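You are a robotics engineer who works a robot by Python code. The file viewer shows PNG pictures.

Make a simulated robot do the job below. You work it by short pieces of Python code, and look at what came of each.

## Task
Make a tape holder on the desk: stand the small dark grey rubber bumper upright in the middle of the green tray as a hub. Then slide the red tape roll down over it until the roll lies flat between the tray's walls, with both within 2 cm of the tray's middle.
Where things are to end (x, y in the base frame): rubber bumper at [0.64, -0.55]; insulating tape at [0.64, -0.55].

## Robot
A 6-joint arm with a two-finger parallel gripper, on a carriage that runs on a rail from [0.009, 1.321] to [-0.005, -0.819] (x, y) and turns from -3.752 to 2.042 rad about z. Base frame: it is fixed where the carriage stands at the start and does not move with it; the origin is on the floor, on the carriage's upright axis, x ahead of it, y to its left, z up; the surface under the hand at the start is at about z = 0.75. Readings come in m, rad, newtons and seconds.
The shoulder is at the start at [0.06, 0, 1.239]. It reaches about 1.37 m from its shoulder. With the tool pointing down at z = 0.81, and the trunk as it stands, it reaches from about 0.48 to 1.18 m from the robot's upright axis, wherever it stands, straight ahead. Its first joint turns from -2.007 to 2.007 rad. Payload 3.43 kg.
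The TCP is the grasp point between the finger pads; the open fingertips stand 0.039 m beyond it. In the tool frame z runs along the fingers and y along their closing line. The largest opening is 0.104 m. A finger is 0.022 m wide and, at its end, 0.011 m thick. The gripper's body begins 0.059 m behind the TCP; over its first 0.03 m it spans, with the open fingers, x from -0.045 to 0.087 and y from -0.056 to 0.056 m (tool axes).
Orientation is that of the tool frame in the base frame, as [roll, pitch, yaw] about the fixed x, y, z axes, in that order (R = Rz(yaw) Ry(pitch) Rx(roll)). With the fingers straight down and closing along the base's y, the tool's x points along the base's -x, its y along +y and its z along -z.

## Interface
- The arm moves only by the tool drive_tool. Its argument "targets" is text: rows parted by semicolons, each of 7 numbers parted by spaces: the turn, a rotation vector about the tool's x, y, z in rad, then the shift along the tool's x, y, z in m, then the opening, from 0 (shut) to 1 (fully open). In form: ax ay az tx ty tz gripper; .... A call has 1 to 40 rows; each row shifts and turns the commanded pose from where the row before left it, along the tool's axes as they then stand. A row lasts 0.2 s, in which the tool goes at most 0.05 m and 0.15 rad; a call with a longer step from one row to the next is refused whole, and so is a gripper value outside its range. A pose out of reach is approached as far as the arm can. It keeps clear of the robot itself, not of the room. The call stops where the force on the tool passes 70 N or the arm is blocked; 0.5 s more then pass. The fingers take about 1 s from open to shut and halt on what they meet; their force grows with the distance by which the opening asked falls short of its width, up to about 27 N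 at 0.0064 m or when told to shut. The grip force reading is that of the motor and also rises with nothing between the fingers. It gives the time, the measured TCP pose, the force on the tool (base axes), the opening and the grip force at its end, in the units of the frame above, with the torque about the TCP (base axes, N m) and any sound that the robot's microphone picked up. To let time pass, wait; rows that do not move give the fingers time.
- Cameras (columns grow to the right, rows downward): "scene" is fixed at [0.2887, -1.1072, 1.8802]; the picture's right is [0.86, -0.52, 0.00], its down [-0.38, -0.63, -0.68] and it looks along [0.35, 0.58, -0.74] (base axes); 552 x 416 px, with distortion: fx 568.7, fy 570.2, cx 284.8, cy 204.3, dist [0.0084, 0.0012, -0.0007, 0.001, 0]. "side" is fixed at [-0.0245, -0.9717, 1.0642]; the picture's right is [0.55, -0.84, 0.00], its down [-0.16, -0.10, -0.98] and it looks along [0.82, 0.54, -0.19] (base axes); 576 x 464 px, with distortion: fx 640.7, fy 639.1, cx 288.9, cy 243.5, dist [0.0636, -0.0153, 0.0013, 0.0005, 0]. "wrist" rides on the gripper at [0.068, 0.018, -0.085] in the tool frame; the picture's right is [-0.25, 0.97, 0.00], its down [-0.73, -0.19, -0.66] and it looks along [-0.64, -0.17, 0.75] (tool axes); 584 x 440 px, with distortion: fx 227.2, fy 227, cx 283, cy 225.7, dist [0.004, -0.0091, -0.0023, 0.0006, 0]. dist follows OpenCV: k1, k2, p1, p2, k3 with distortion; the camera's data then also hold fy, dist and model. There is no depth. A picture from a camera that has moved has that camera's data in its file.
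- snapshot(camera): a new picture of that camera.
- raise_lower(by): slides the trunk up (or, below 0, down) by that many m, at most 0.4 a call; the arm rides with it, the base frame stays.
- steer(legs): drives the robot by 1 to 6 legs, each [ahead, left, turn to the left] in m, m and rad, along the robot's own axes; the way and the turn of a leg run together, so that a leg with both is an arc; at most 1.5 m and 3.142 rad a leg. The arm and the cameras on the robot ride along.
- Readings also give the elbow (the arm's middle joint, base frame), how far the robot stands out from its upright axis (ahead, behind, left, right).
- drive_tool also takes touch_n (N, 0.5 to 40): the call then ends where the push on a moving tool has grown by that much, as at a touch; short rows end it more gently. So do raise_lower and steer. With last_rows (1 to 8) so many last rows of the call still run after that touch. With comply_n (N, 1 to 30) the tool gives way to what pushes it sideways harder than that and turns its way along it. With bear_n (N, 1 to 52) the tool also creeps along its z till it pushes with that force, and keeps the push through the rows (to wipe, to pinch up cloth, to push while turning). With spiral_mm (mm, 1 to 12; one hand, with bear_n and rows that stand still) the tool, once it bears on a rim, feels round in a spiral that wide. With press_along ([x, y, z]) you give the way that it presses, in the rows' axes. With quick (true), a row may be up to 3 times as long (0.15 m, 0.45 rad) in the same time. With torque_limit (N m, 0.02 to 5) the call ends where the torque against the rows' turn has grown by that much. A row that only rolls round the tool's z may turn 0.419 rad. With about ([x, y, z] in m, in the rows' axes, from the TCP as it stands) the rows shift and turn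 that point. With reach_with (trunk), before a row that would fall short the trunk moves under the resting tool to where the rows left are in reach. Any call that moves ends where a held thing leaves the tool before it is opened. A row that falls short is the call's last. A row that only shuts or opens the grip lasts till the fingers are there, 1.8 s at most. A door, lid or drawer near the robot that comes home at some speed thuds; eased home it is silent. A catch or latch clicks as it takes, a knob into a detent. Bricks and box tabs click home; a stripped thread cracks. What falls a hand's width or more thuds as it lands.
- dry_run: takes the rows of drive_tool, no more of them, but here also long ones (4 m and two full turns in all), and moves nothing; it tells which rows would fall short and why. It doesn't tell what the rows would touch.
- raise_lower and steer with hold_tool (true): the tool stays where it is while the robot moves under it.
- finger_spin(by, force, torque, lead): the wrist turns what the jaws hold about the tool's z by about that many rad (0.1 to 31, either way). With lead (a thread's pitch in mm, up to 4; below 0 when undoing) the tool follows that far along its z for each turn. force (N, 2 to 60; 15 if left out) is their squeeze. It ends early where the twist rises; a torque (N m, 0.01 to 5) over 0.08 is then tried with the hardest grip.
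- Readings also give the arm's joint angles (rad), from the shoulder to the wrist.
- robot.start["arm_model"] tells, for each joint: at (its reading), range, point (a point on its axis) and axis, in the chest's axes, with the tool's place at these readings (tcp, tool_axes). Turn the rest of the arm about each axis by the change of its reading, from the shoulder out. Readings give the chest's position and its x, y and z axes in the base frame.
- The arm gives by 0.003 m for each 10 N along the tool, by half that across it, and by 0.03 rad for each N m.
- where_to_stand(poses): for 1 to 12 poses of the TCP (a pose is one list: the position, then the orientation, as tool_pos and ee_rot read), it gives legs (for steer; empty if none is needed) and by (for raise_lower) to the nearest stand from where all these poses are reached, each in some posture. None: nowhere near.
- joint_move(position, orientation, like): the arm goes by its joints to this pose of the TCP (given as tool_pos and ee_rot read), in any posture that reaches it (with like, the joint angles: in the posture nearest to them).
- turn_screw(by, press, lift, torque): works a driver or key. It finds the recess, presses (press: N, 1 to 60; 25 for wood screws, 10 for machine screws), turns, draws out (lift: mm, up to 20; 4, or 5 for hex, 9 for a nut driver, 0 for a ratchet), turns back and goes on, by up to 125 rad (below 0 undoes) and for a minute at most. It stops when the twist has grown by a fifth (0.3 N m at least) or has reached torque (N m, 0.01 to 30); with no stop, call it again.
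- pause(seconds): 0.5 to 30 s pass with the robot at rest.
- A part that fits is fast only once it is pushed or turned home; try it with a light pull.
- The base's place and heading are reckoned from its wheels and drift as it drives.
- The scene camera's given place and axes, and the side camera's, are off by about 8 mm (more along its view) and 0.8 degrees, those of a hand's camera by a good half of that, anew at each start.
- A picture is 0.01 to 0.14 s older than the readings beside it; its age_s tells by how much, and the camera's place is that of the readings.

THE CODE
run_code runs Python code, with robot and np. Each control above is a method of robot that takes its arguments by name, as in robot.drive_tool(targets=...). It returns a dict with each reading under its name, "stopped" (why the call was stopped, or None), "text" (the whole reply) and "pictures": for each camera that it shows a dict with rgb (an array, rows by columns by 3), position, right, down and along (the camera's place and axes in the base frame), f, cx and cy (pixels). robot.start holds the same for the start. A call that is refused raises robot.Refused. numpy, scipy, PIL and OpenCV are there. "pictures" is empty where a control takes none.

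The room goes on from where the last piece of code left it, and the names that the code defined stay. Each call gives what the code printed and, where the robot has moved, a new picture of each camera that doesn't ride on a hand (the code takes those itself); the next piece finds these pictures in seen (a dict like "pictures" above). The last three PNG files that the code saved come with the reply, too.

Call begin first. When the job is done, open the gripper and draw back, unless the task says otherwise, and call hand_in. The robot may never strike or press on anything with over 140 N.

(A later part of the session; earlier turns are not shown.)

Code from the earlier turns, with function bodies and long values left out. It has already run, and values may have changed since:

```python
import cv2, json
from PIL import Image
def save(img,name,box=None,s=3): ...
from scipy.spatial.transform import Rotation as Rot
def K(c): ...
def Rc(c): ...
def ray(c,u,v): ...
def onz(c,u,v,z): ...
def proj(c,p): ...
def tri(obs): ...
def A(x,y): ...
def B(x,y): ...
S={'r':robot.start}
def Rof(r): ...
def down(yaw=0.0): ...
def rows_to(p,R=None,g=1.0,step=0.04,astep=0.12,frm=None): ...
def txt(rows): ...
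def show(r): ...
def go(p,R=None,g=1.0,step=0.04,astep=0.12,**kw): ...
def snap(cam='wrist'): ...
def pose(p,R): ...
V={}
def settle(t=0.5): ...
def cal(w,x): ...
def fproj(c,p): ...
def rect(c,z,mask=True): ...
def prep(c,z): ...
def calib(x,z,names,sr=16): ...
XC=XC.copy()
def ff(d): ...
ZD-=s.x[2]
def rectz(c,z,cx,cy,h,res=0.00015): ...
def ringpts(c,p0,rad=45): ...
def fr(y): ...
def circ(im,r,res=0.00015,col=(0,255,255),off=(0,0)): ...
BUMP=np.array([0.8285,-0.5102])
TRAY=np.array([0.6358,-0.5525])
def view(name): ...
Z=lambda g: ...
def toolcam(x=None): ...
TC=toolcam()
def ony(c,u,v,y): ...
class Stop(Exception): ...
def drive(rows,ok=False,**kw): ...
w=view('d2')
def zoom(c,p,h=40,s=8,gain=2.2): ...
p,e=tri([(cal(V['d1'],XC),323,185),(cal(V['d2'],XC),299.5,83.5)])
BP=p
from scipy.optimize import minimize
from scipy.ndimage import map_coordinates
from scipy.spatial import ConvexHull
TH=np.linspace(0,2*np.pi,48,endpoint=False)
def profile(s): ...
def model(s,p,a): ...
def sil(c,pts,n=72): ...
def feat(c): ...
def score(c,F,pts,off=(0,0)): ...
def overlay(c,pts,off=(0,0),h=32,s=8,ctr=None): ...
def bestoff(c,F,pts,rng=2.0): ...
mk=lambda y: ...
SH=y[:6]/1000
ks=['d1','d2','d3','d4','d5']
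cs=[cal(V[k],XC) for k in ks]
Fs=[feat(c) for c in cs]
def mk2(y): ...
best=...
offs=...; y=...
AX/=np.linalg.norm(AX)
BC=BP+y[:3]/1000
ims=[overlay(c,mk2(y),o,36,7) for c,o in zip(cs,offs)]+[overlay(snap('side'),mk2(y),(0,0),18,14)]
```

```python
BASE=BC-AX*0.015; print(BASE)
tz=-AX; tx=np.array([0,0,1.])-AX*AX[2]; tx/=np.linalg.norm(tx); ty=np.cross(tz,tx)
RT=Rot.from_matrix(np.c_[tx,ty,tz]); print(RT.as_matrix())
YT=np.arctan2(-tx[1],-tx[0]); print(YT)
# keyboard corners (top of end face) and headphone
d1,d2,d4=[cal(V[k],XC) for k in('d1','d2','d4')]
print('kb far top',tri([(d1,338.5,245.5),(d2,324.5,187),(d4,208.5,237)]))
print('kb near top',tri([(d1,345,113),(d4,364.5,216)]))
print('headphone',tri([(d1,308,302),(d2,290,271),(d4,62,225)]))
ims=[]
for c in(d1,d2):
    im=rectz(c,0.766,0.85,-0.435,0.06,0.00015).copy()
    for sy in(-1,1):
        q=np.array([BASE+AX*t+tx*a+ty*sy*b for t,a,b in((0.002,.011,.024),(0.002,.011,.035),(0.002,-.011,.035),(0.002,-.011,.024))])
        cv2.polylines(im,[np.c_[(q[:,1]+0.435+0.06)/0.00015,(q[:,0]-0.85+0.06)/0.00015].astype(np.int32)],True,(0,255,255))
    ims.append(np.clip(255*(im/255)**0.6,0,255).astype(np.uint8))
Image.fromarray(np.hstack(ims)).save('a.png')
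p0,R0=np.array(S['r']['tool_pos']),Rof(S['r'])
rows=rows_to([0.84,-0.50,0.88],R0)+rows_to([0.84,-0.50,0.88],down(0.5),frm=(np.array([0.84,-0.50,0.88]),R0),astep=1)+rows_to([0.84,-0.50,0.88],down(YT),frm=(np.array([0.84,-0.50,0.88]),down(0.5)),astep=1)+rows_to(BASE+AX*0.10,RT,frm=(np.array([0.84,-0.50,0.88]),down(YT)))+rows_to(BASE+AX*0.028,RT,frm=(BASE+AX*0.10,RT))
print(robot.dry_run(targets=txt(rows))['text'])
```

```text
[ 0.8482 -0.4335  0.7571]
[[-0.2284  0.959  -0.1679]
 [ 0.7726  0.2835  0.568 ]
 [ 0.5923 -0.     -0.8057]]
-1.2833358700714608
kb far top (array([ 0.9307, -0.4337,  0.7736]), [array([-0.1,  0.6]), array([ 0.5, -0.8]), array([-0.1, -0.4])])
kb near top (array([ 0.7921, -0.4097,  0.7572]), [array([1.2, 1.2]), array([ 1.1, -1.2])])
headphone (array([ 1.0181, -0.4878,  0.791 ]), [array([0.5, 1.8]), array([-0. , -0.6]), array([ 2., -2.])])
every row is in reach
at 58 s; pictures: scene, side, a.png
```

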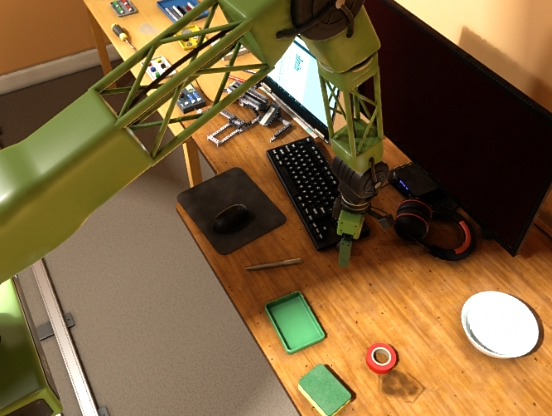

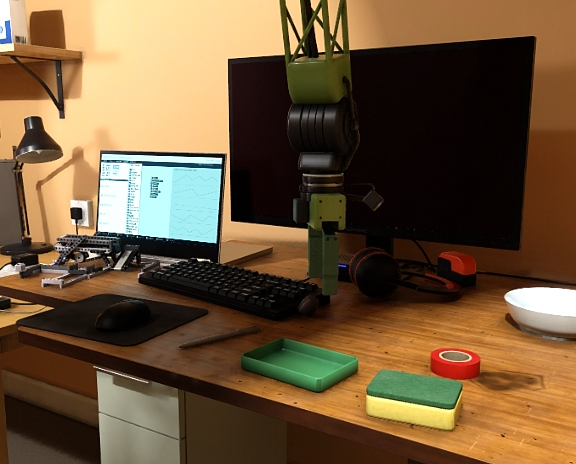

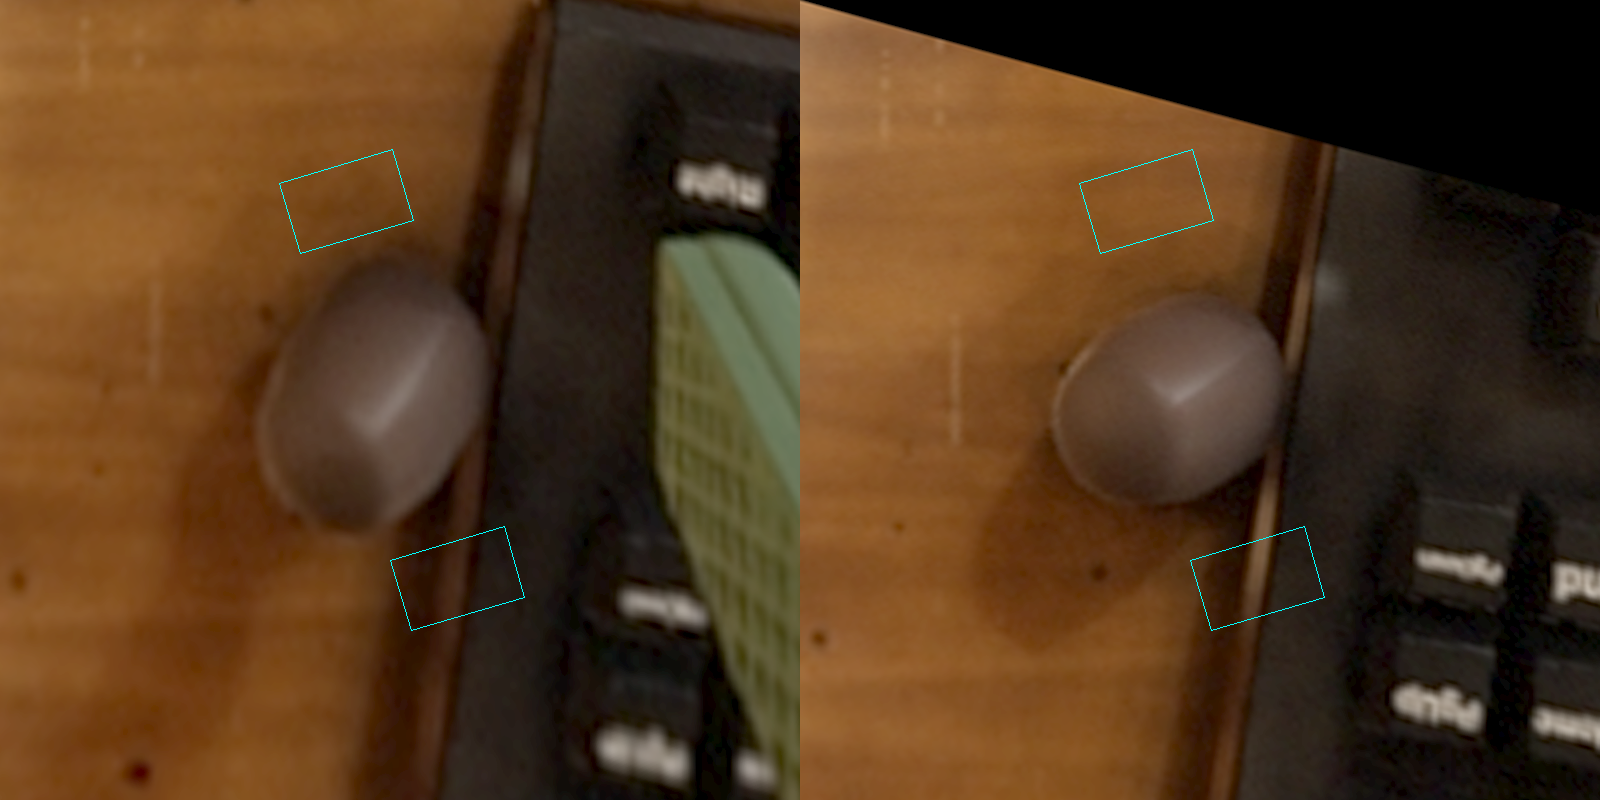

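```python
def tipz(wd): return float(np.interp(wd,[0.02,0.0263,0.0342,0.0628,0.1042],[0.0245,0.0253,0.026,0.031,0.039]))
KN=np.array([0.153,0.988,0]); KP=np.array([0.85,-0.4235,0])
def mkR(az,el,dl=0):
    ty=np.array([np.cos(az)*np.cos(el),np.sin(az)*np.cos(el),np.sin(el)]); tz=-(AX-ty*(AX@ty)); tz/=np.linalg.norm(tz); tx=np.cross(ty,tz)
    return Rot.from_matrix(np.c_[tx,ty,tz])*Rot.from_rotvec([0,dl,0])
def corners(p,R,wd):
    return p+R.apply([[a,sy*(wd/2+b),tipz(wd)] for a in(-.011,.011) for sy in(-1,1) for b in(0,.011)])
out=[]
for az in np.radians(np.arange(-9,17,3)):
  for el in np.radians([0,-3,-6]):
    for dl in (0,0.17,-0.17):
      R=mkR(az,el,dl); tx_,ty_,tz_=R.as_matrix().T
      b=None
      for t in np.arange(-0.004,0.014,0.0005):
        for s in np.arange(-0.004,0.0041,0.001):
            p=BASE-tz_*(t+tipz(0.028))+tx_*s; C=corners(p,R,0.042)
            cl=min((C[:,2]-ZD).min(),(-(C-KP)@KN).min())
            if cl>=0.0022 and b is None: b=(t,s)
      if b: out.append((round(np.degrees(az)),round(np.degrees(el)),dl,round(np.degrees(np.arcsin(AX@ty_)),1),round(np.degrees(np.arccos(-tz_[2]))),round(b[0]*1000,1),round(b[1]*1000,1)))
for o in out:
    if o[5]<=7: print(o)
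```

```text
(-9, 0, 0, np.float64(14.8), 34, np.float64(3.0), np.float64(-1.0))
(-9, 0, 0.17, np.float64(14.8), 43, np.float64(3.5), np.float64(1.0))
(-9, 0, -0.17, np.float64(14.8), 24, np.float64(2.0), np.float64(-4.0))
(-9, -3, 0, np.float64(12.3), 33, np.float64(4.5), np.float64(0.0))
(-9, -3, 0.17, np.float64(12.3), 43, np.float64(4.5), np.float64(2.0))
(-9, -3, -0.17, np.float64(12.3), 24, np.float64(3.0), np.float64(-2.0))
(-9, -6, 0, np.float64(9.7), 33, np.float64(6.0), np.float64(0.0))
(-9, -6, 0.17, np.float64(9.7), 43, np.float64(6.0), np.float64(3.0))
(-9, -6, -0.17, np.float64(9.7), 24, np.float64(5.0), np.float64(-2.0))
(-6, 0, 0, np.float64(13.1), 34, np.float64(4.0), np.float64(-2.0))
(-6, 0, 0.17, np.float64(13.1), 44, np.float64(4.5), np.float64(0.0))
(-6, 0, -0.17, np.float64(13.1), 24, np.float64(2.5), np.float64(-4.0))
(-6, -3, 0, np.float64(10.6), 34, np.float64(5.5), np.float64(-2.0))
(-6, -3, 0.17, np.float64(10.6), 44, np.float64(5.5), np.float64(1.0))
(-6, -3, -0.17, np.float64(10.6), 24, np.float64(4.0), np.float64(-4.0))
(-6, -6, 0, np.float64(8.1), 34, np.float64(7.0), np.float64(-1.0))
(-6, -6, 0.17, np.float64(8.1), 44, np.float64(7.0), np.float64(2.0))
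(-6, -6, -0.17, np.float64(8.1), 25, np.float64(5.5), np.float64(-3.0))
(-3, 0, 0, np.float64(11.4), 35, np.float64(5.5), np.float64(-4.0))
(-3, 0, 0.17, np.float64(11.4), 44, np.float64(5.5), np.float64(-1.0))
(-3, 0, -0.17, np.float64(11.4), 25, np.float64(6.0), np.float64(-4.0))
(-3, -3, 0, np.float64(8.9), 35, np.float64(6.5), np.float64(-3.0))
(-3, -3, 0.17, np.float64(8.9), 44, np.float64(7.0), np.float64(0.0))
(-3, -3, -0.17, np.float64(8.9), 25, np.float64(6.0), np.float64(-4.0))
(-3, -6, -0.17, np.float64(6.4), 25, np.float64(6.0), np.float64(-4.0))
(0, 0, 0, np.float64(9.7), 35, np.float64(6.5), np.float64(-4.0))
(0, 0, 0.17, np.float64(9.7), 45, np.float64(6.5), np.float64(-2.0))
at 58 s; pictures: none, as the robot has not moved
```

```python
RG=mkR(np.radians(-9),0,-0.09); gx_,gy_,gz_=RG.as_matrix().T
PG=BASE-gz_*(0.0025+tipz(0.028))-gx_*0.0025+gy_*0.001
C=corners(PG,RG,0.042); print(PG,(C[:,2]-ZD).min(),(-(C-KP)@KN).min())
g42=0.042/0.1042
go([0.84,-0.50,0.88],None,g=g42)
go([0.84,-0.50,0.88],down(0.3),g=g42,astep=0.14)
go([0.84,-0.50,0.88],down(np.radians(-99)),g=g42,astep=0.14)
print(robot.dry_run(targets=txt(rows_to(PG-gz_*0.06,RG,g42)))['text'])
go(PG-gz_*0.06,RG,g=g42,astep=0.08)
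w=view('e1'); print(S['r']['joint angles']); save(w['rgb'],'a.png',None,2)
Image.fromarray(overlay(cal(w,XC),model(SH,BASE,AX),h=60,s=8)).save('b.png')
```

```text
[ 0.8468 -0.449   0.7805] 0.0022786002931800553 0.002889953042092235
{'stopped': None, 'clock': 59.2, 'tool_pos': [0.8389, -0.5008, 0.8819], 'ee_rot': [3.135, -0.002, -0.841], 'ft_force': [0.2, -0.1, -0.8], 'torque': [0.02, 0.0, 0.03], 'width': 0.0414, 'grip_force': 0.0}
{'stopped': None, 'clock': 62.6, 'tool_pos': [0.8425, -0.4999, 0.8787], 'ee_rot': [3.138, 0.002, -2.846], 'ft_force': [-0.2, -0.4, -0.4], 'torque': [0.02, 0.04, -0.04], 'width': 0.0414, 'grip_force': 0.1}
{'stopped': None, 'clock': 65.9, 'tool_pos': [0.8386, -0.498, 0.8799], 'ee_rot': [3.139, 0.001, 1.41], 'ft_force': [0.5, 0.2, -0.4], 'torque': [-0.01, 0.0, -0.02], 'width': 0.0414, 'grip_force': 0.1}
every row is in reach
{'stopped': None, 'clock': 67.8, 'tool_pos': [0.8417, -0.4768, 0.8349], 'ee_rot': [-3.138, -0.49, 1.417], 'ft_force': [-0.3, 0.5, -0.1], 'torque': [-0.01, -0.01, 0.0], 'width': 0.0414, 'grip_force': 0.2}
e1 [ 0.8419 -0.4778  0.8344] [ 0.8417 -0.4772  0.835 ] [-3.138, -0.49, 1.415]
[0.075, 1.164, 0.0, 1.815, 1.349, 0.503, 0.349]
at 68 s; pictures: scene, side, a.png, b.png
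```

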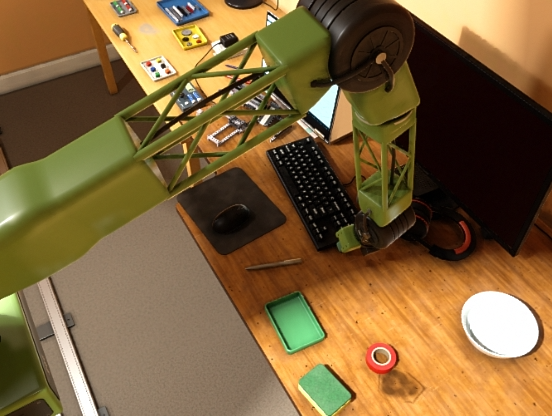

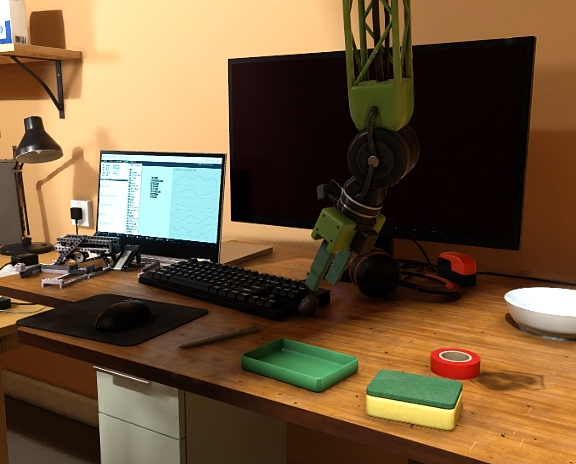

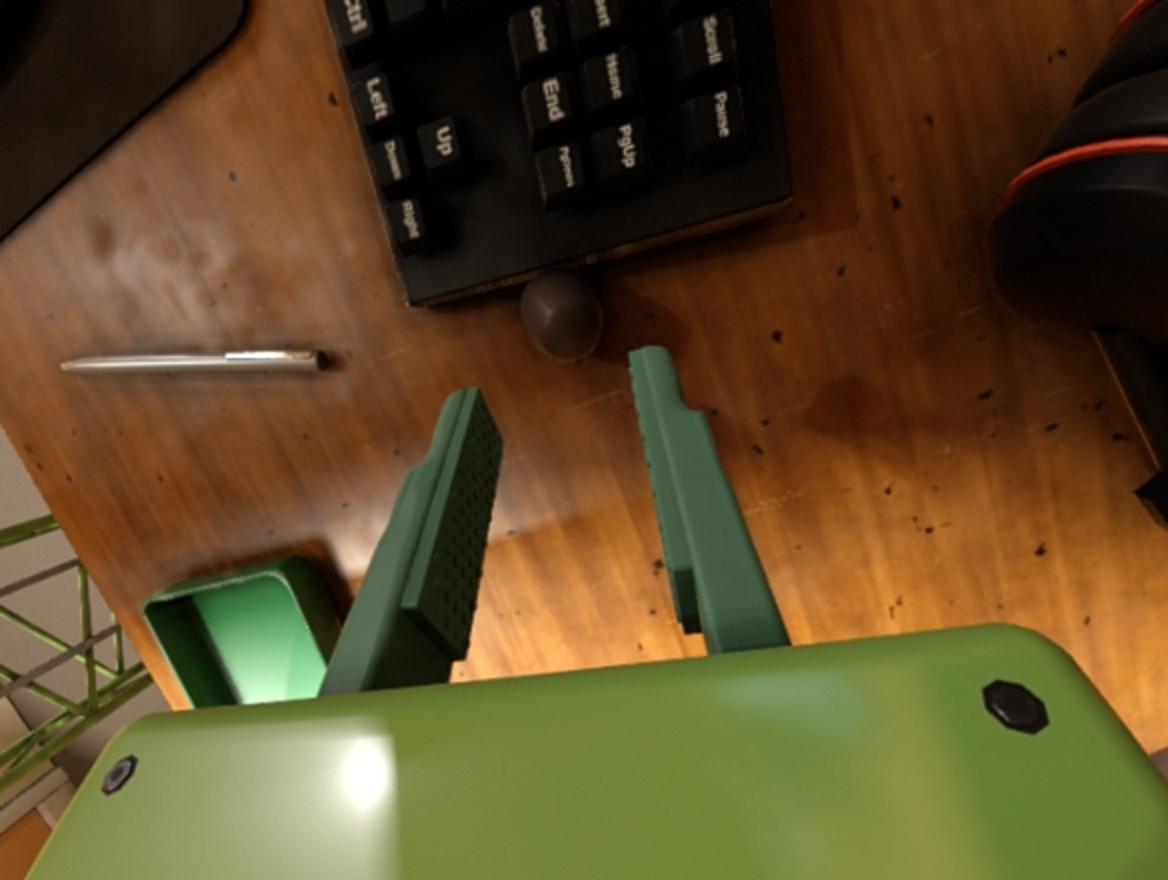

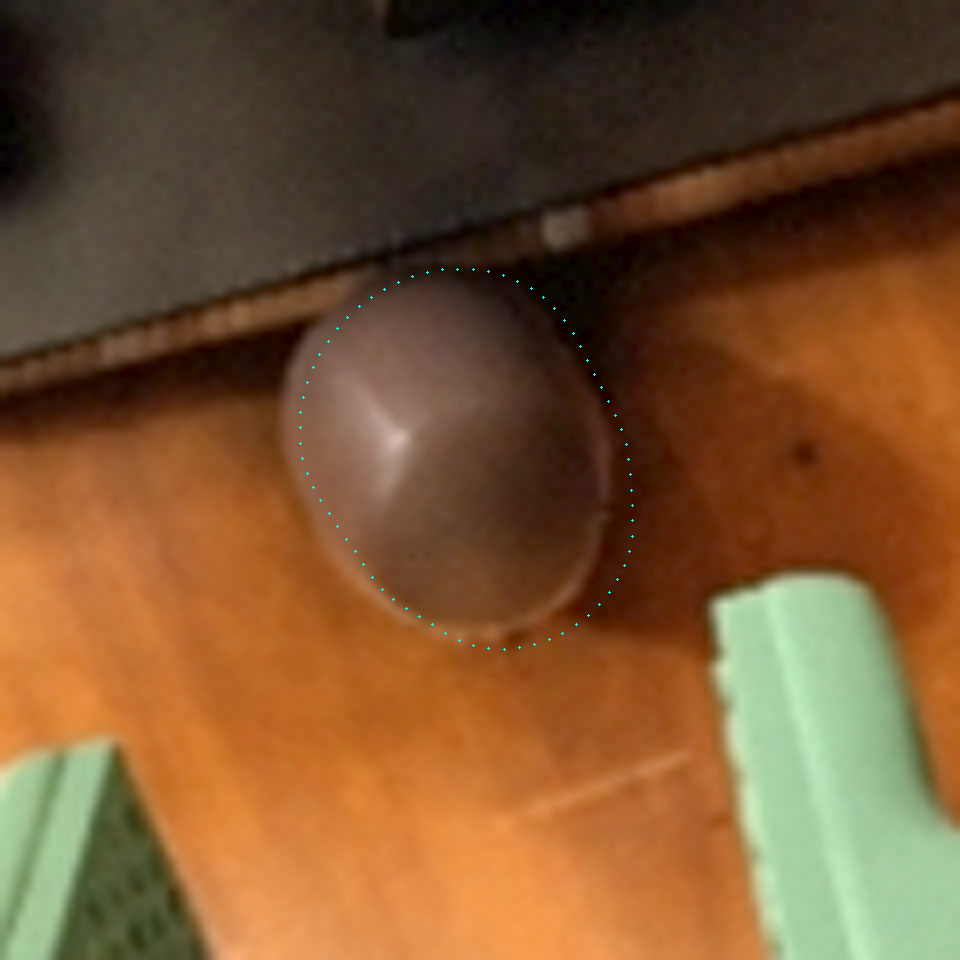

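```python
def refit(w,base,ax,rng=5):
    c=cal(w,XC); F=feat(c); pts=model(SH,base,ax); g=np.arange(-rng,rng+.01,0.5)
    o=max(((score(c,F,pts,(a,b)),(a,b)) for a in g for b in g))[1]
    ctr=base+ax*0.015; u,v=proj(c,ctr)[0]; o_,d=ray(c,u+o[0],v+o[1]); q=o_+d*np.linalg.norm(ctr-o_)
    return o,q-ctr
o,d=refit(V['e1'],BASE,AX); print(o,d)
d=gy_*(d@gy_); BASE1=BASE+d; PG1=PG+d
go(PG1-gz_*0.028,RG,g=g42,step=0.008,touch_n=3)
w=view('e2'); o,d=refit(w,BASE1,AX); print(o,d)
print('base in tool',w['tR'].inv().apply(BASE1+d-w['tp']),'want',RG.inv().apply(BASE-PG))
Image.fromarray(overlay(cal(w,XC),model(SH,BASE1,AX),h=60,s=8)).save('b.png')
s_=snap('side'); Image.fromarray(zoom(s_,BP,45,10,1.6)).save('a.png')
```

```text
(np.float64(-2.5), np.float64(-1.5)) [-0.0013  0.0016  0.0003]
{'stopped': None, 'clock': 70.1, 'tool_pos': [0.8417, -0.4615, 0.8039], 'ee_rot': [3.141, -0.498, 1.417], 'ft_force': [-0.4, 0.0, -0.3], 'torque': [0.0, -0.01, 0.0], 'width': 0.0414, 'grip_force': 0.0}
e2 [ 0.8434 -0.4628  0.8046] [ 0.8416 -0.4617  0.8039] [3.141, -0.498, 1.417]
(np.float64(1.5), np.float64(-1.0)) [ 0.0011  0.0002 -0.0001]
base in tool [ 0.0035 -0.0003  0.0563] want [ 0.0025 -0.001   0.028 ]
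at 71 s; pictures: scene, side, b.png, a.png
```

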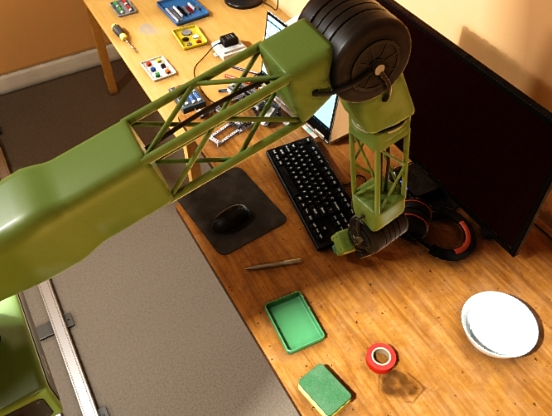

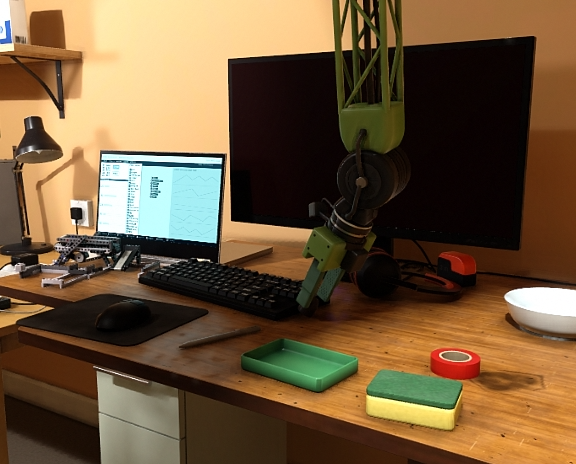

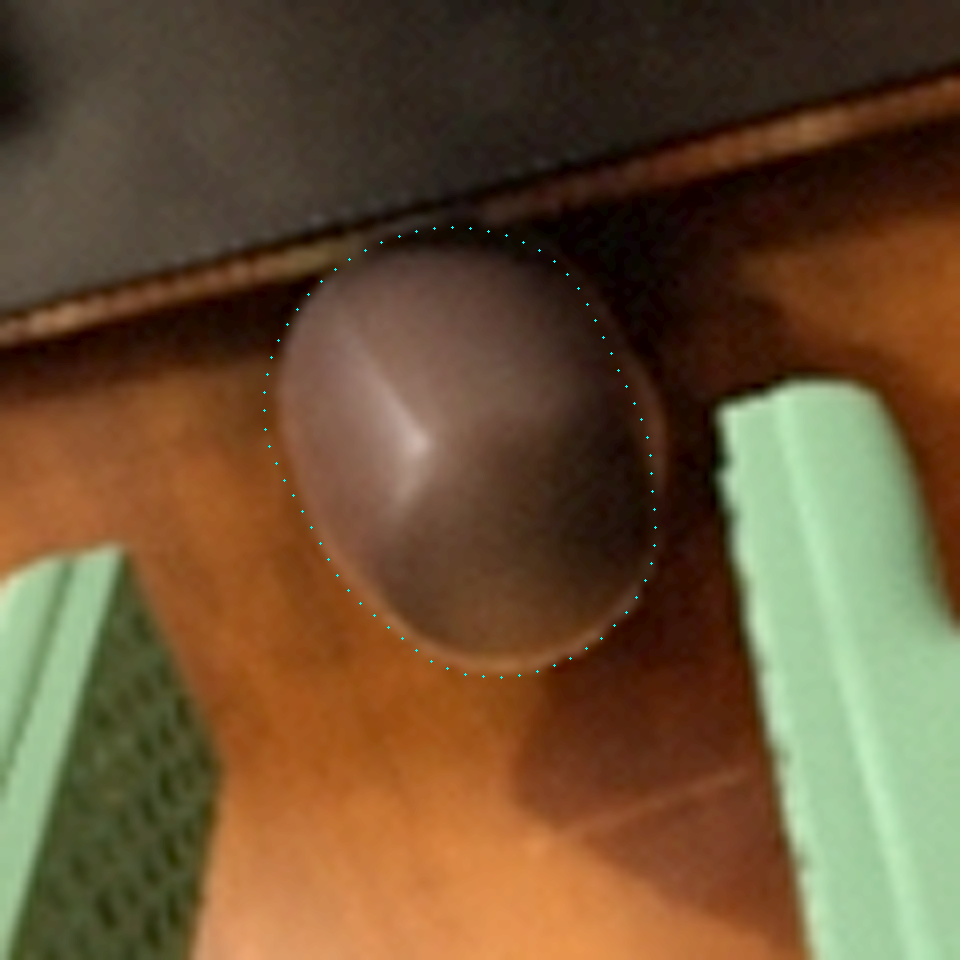

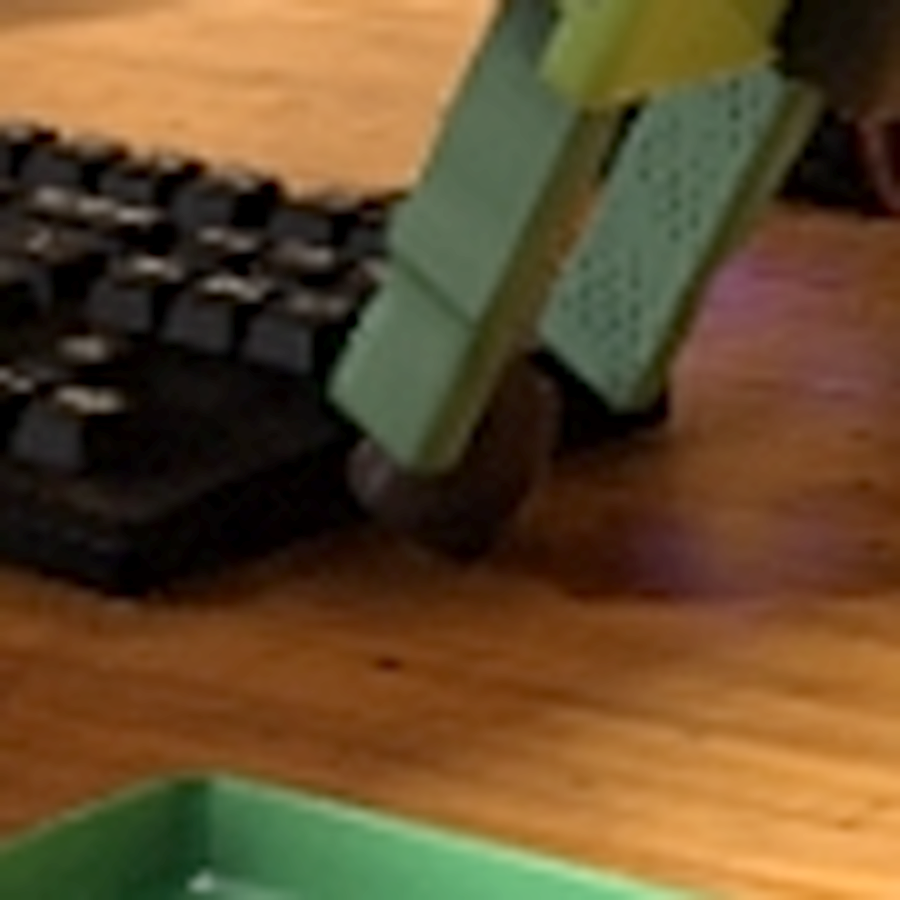

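```python
r=drive([[0,0,0,0.0002,0.00015,0.004,g42]]*5+[[0,0,0,0,0,0.002,g42]]*4,touch_n=3,ok=True)
w=view('e3'); show(S['r']); o,d=refit(w,BASE1,AX); print(o,d)
print('base in tool',w['tR'].inv().apply(BASE1+d-w['tp']))
Image.fromarray(overlay(cal(w,XC),model(SH,BASE1,AX),h=60,s=8)).save('b.png')
s_=snap('side'); Image.fromarray(zoom(s_,BP,45,10,1.6)).save('a.png')
```

```text
{'stopped': "stopped in row 9: the force on the tool changed by as much as was asked; the commanded pose now lies on the row's line, as far along as the tool got", 'clock': 73.4, 'tool_pos': [0.8461, -0.4492, 0.7796], 'ee_rot': [3.141, -0.498, 1.417], 'ft_force': [0.6, -0.5, 0.2], 'torque': [-0.04, -0.01, 0.02], 'width': 0.0414, 'grip_force': 0.1}
e3 [ 0.8469 -0.449   0.7801] [ 0.8461 -0.4492  0.7796] [3.141, -0.498, 1.417]
{'stopped': None, 'clock': 73.9, 'tool_pos': [0.8461, -0.4492, 0.7796], 'ee_rot': [3.141, -0.498, 1.417], 'ft_force': [0.1, 0.7, -0.1], 'torque': [0.01, 0.01, -0.01], 'width': 0.0414, 'grip_force': 0.0}
(np.float64(0.5), np.float64(-2.5)) [ 0.0007  0.0011 -0.0003]
base in tool [ 0.0035 -0.0022  0.0285]
at 74 s; pictures: scene, side, b.png, a.png
```

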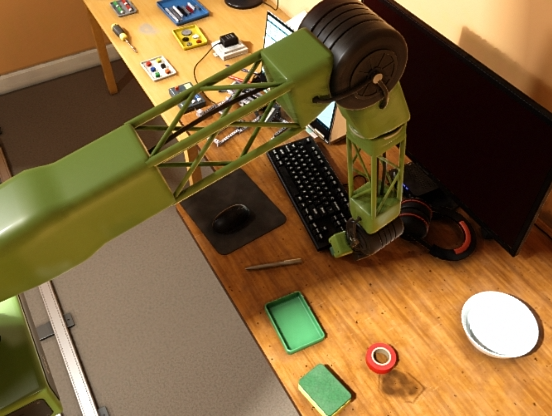

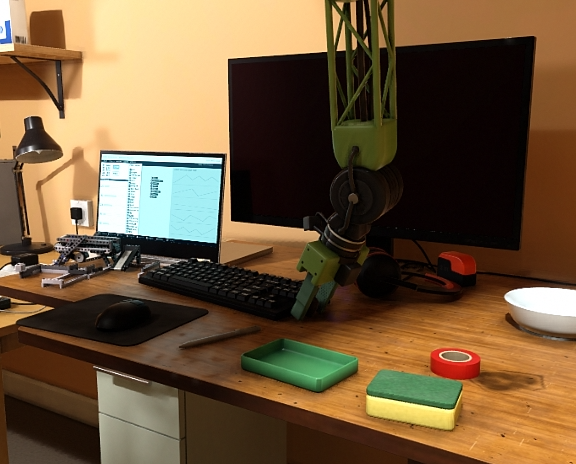

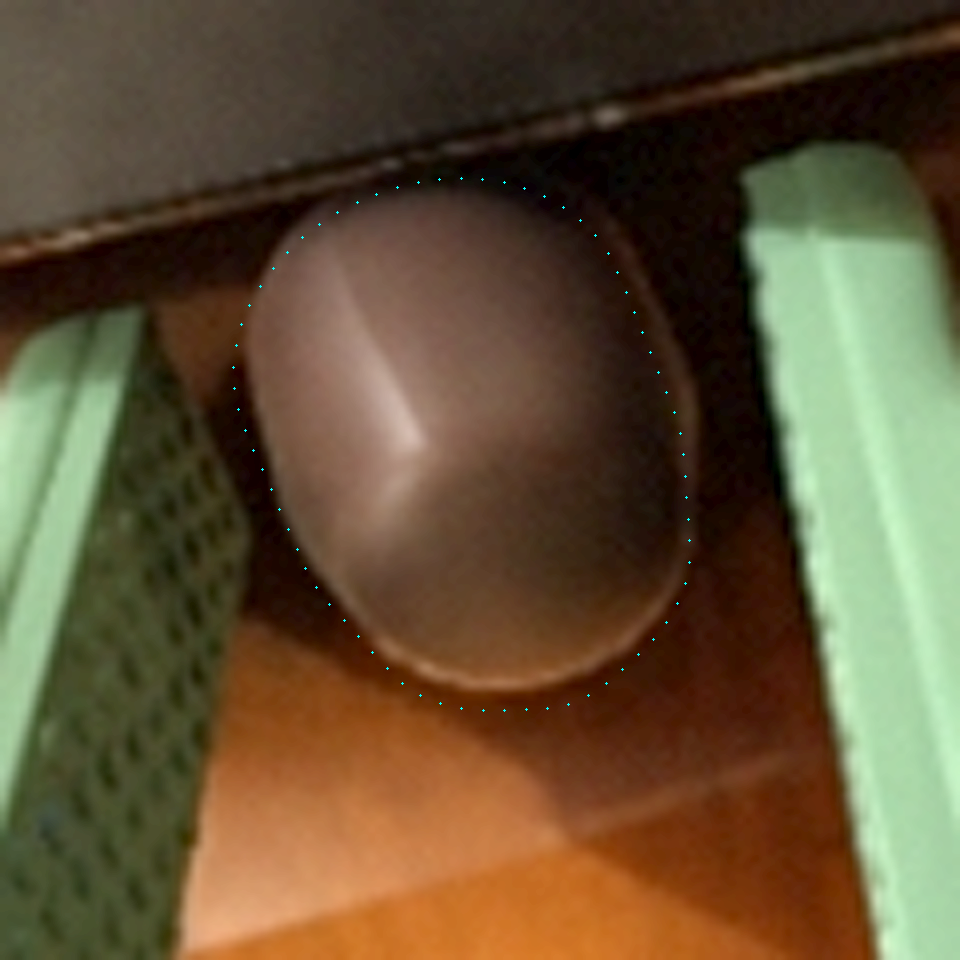

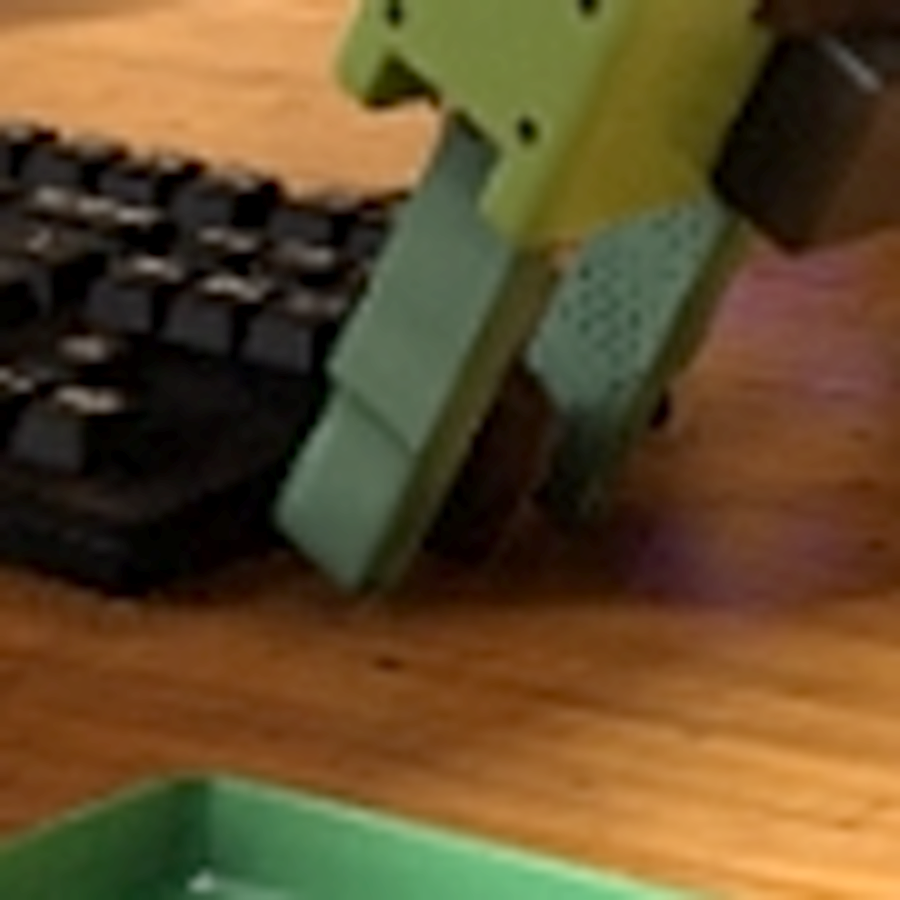

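```python
drive([Z(0.37),Z(0.34),Z(0.31),Z(0.28),Z(0.25),Z(0.22),Z(0.22),Z(0.22)],ok=True); G=0.22
w=view('e4'); show(S['r'])
def inhand(w,y0,fix=None):
    c=dict(TC); c['rgb']=w['rgb']; F=feat(c)
    def mk(y):
        a=np.array([y[3]/30,y[4]/30,-1]); a/=np.linalg.norm(a); return model(SH,y[:3]/1000,a)
    y=np.array(y0,float)
    for st in(2,0.7):
        y=minimize(lambda y:-score(c,F,mk(y))+0.0005*y[1]**2,y,method='Nelder-Mead',options=dict(initial_simplex=np.vstack([y,y+np.eye(5)*st]),maxfev=500)).x
    return y,overlay(c,mk(y),h=60,s=8,ctr=np.array([0,0,0.016]))
y,im=inhand(w,[3,0,28,-3,0]); print(y); Image.fromarray(im).save('b.png')
s_=snap('side'); Image.fromarray(zoom(s_,BP,45,10,1.6)).save('a.png')
```

```text
{'stopped': None, 'clock': 75.9, 'tool_pos': [0.8461, -0.4492, 0.7795], 'ee_rot': [3.141, -0.498, 1.417], 'ft_force': [0.2, 0.2, 0.5], 'torque': [0.01, 0.02, 0.01], 'width': 0.0308, 'grip_force': 26.3}
e4 [ 0.847  -0.4491  0.78  ] [ 0.8461 -0.4492  0.7795] [3.141, -0.498, 1.417]
{'stopped': None, 'clock': 76.4, 'tool_pos': [0.8461, -0.4492, 0.7795], 'ee_rot': [3.141, -0.498, 1.417], 'ft_force': [0.2, -0.3, -0.4], 'torque': [-0.01, 0.04, -0.02], 'width': 0.0308, 'grip_force': 26.2}
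[ 3.591  -1.0745 28.0273 -1.7403  4.9763]
at 76 s; pictures: scene, side, b.png, a.png
```

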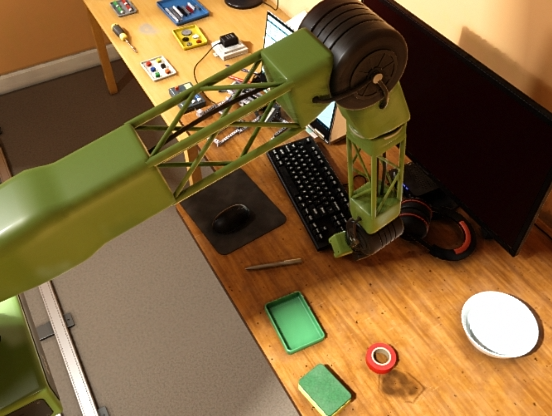

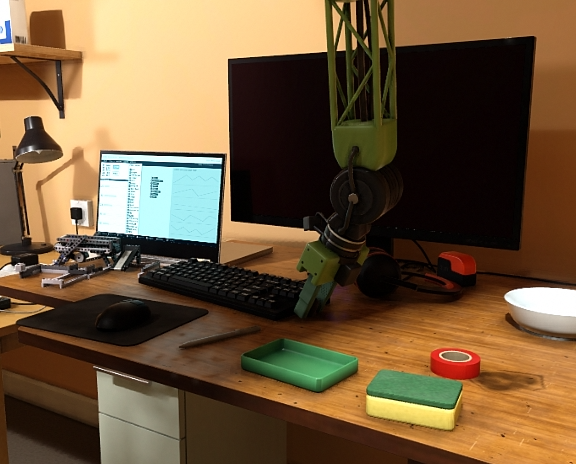

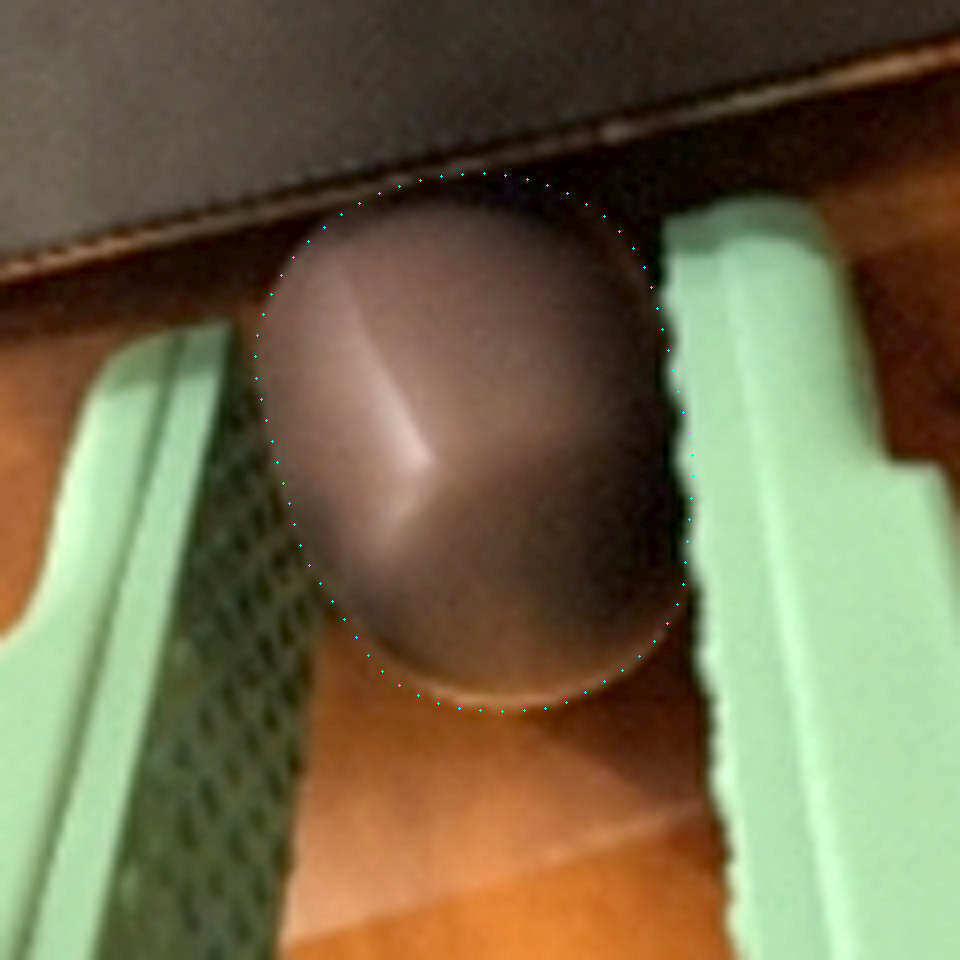

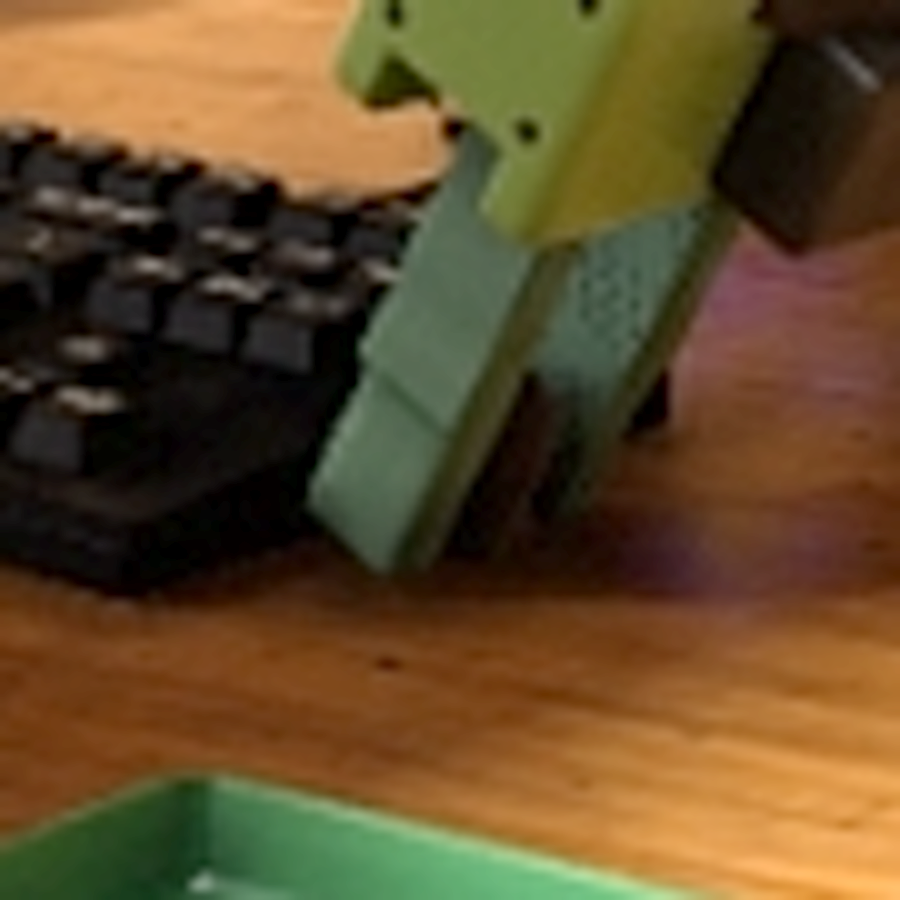

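```python
p=np.array(S['r']['tool_pos'])
go(p+[-0.002,-0.012,0.006],None,g=G,step=0.003)
w=view('e5'); y,im1=inhand(w,y); print(y)
R99=down(np.radians(-99))
go([0.825,-0.505,0.792],R99,g=G,step=0.005,astep=0.035)
w=view('e6'); y,im2=inhand(w,y); print(y); show(S['r'])
Image.fromarray(np.hstack([im1,im2])).save('b.png')
s_=snap('side'); Image.fromarray(zoom(s_,[0.825,-0.505,0.77],45,10,1.6)).save('a.png')
```

```text
{'stopped': None, 'clock': 77.7, 'tool_pos': [0.8429, -0.4617, 0.7852], 'ee_rot': [3.141, -0.498, 1.417], 'ft_force': [-0.1, 0.0, 0.4], 'torque': [0.01, 0.03, -0.01], 'width': 0.0308, 'grip_force': 26.1}
e5 [ 0.8436 -0.4606  0.785 ] [ 0.8431 -0.4618  0.7848] [3.141, -0.498, 1.417]
[ 3.0102 -1.2975 28.6436  0.6157  5.1752]
{'stopped': None, 'clock': 81.6, 'tool_pos': [0.826, -0.5058, 0.7931], 'ee_rot': [3.14, -0.001, 1.413], 'ft_force': [0.7, -0.1, -0.3], 'torque': [-0.01, 0.01, 0.02], 'width': 0.0308, 'grip_force': 26.0}
e6 [ 0.8265 -0.5048  0.7926] [ 0.8261 -0.5058  0.793 ] [3.141, -0.001, 1.413]
[ 3.0408 -1.6521 28.2172  0.2129  6.2872]
{'stopped': None, 'clock': 82.1, 'tool_pos': [0.8261, -0.5058, 0.793], 'ee_rot': [3.141, -0.001, 1.413], 'ft_force': [0.1, 0.5, 0.1], 'torque': [0.03, -0.01, 0.01], 'width': 0.0308, 'grip_force': 26.0}
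at 82 s; pictures: scene, side, b.png, a.png
```

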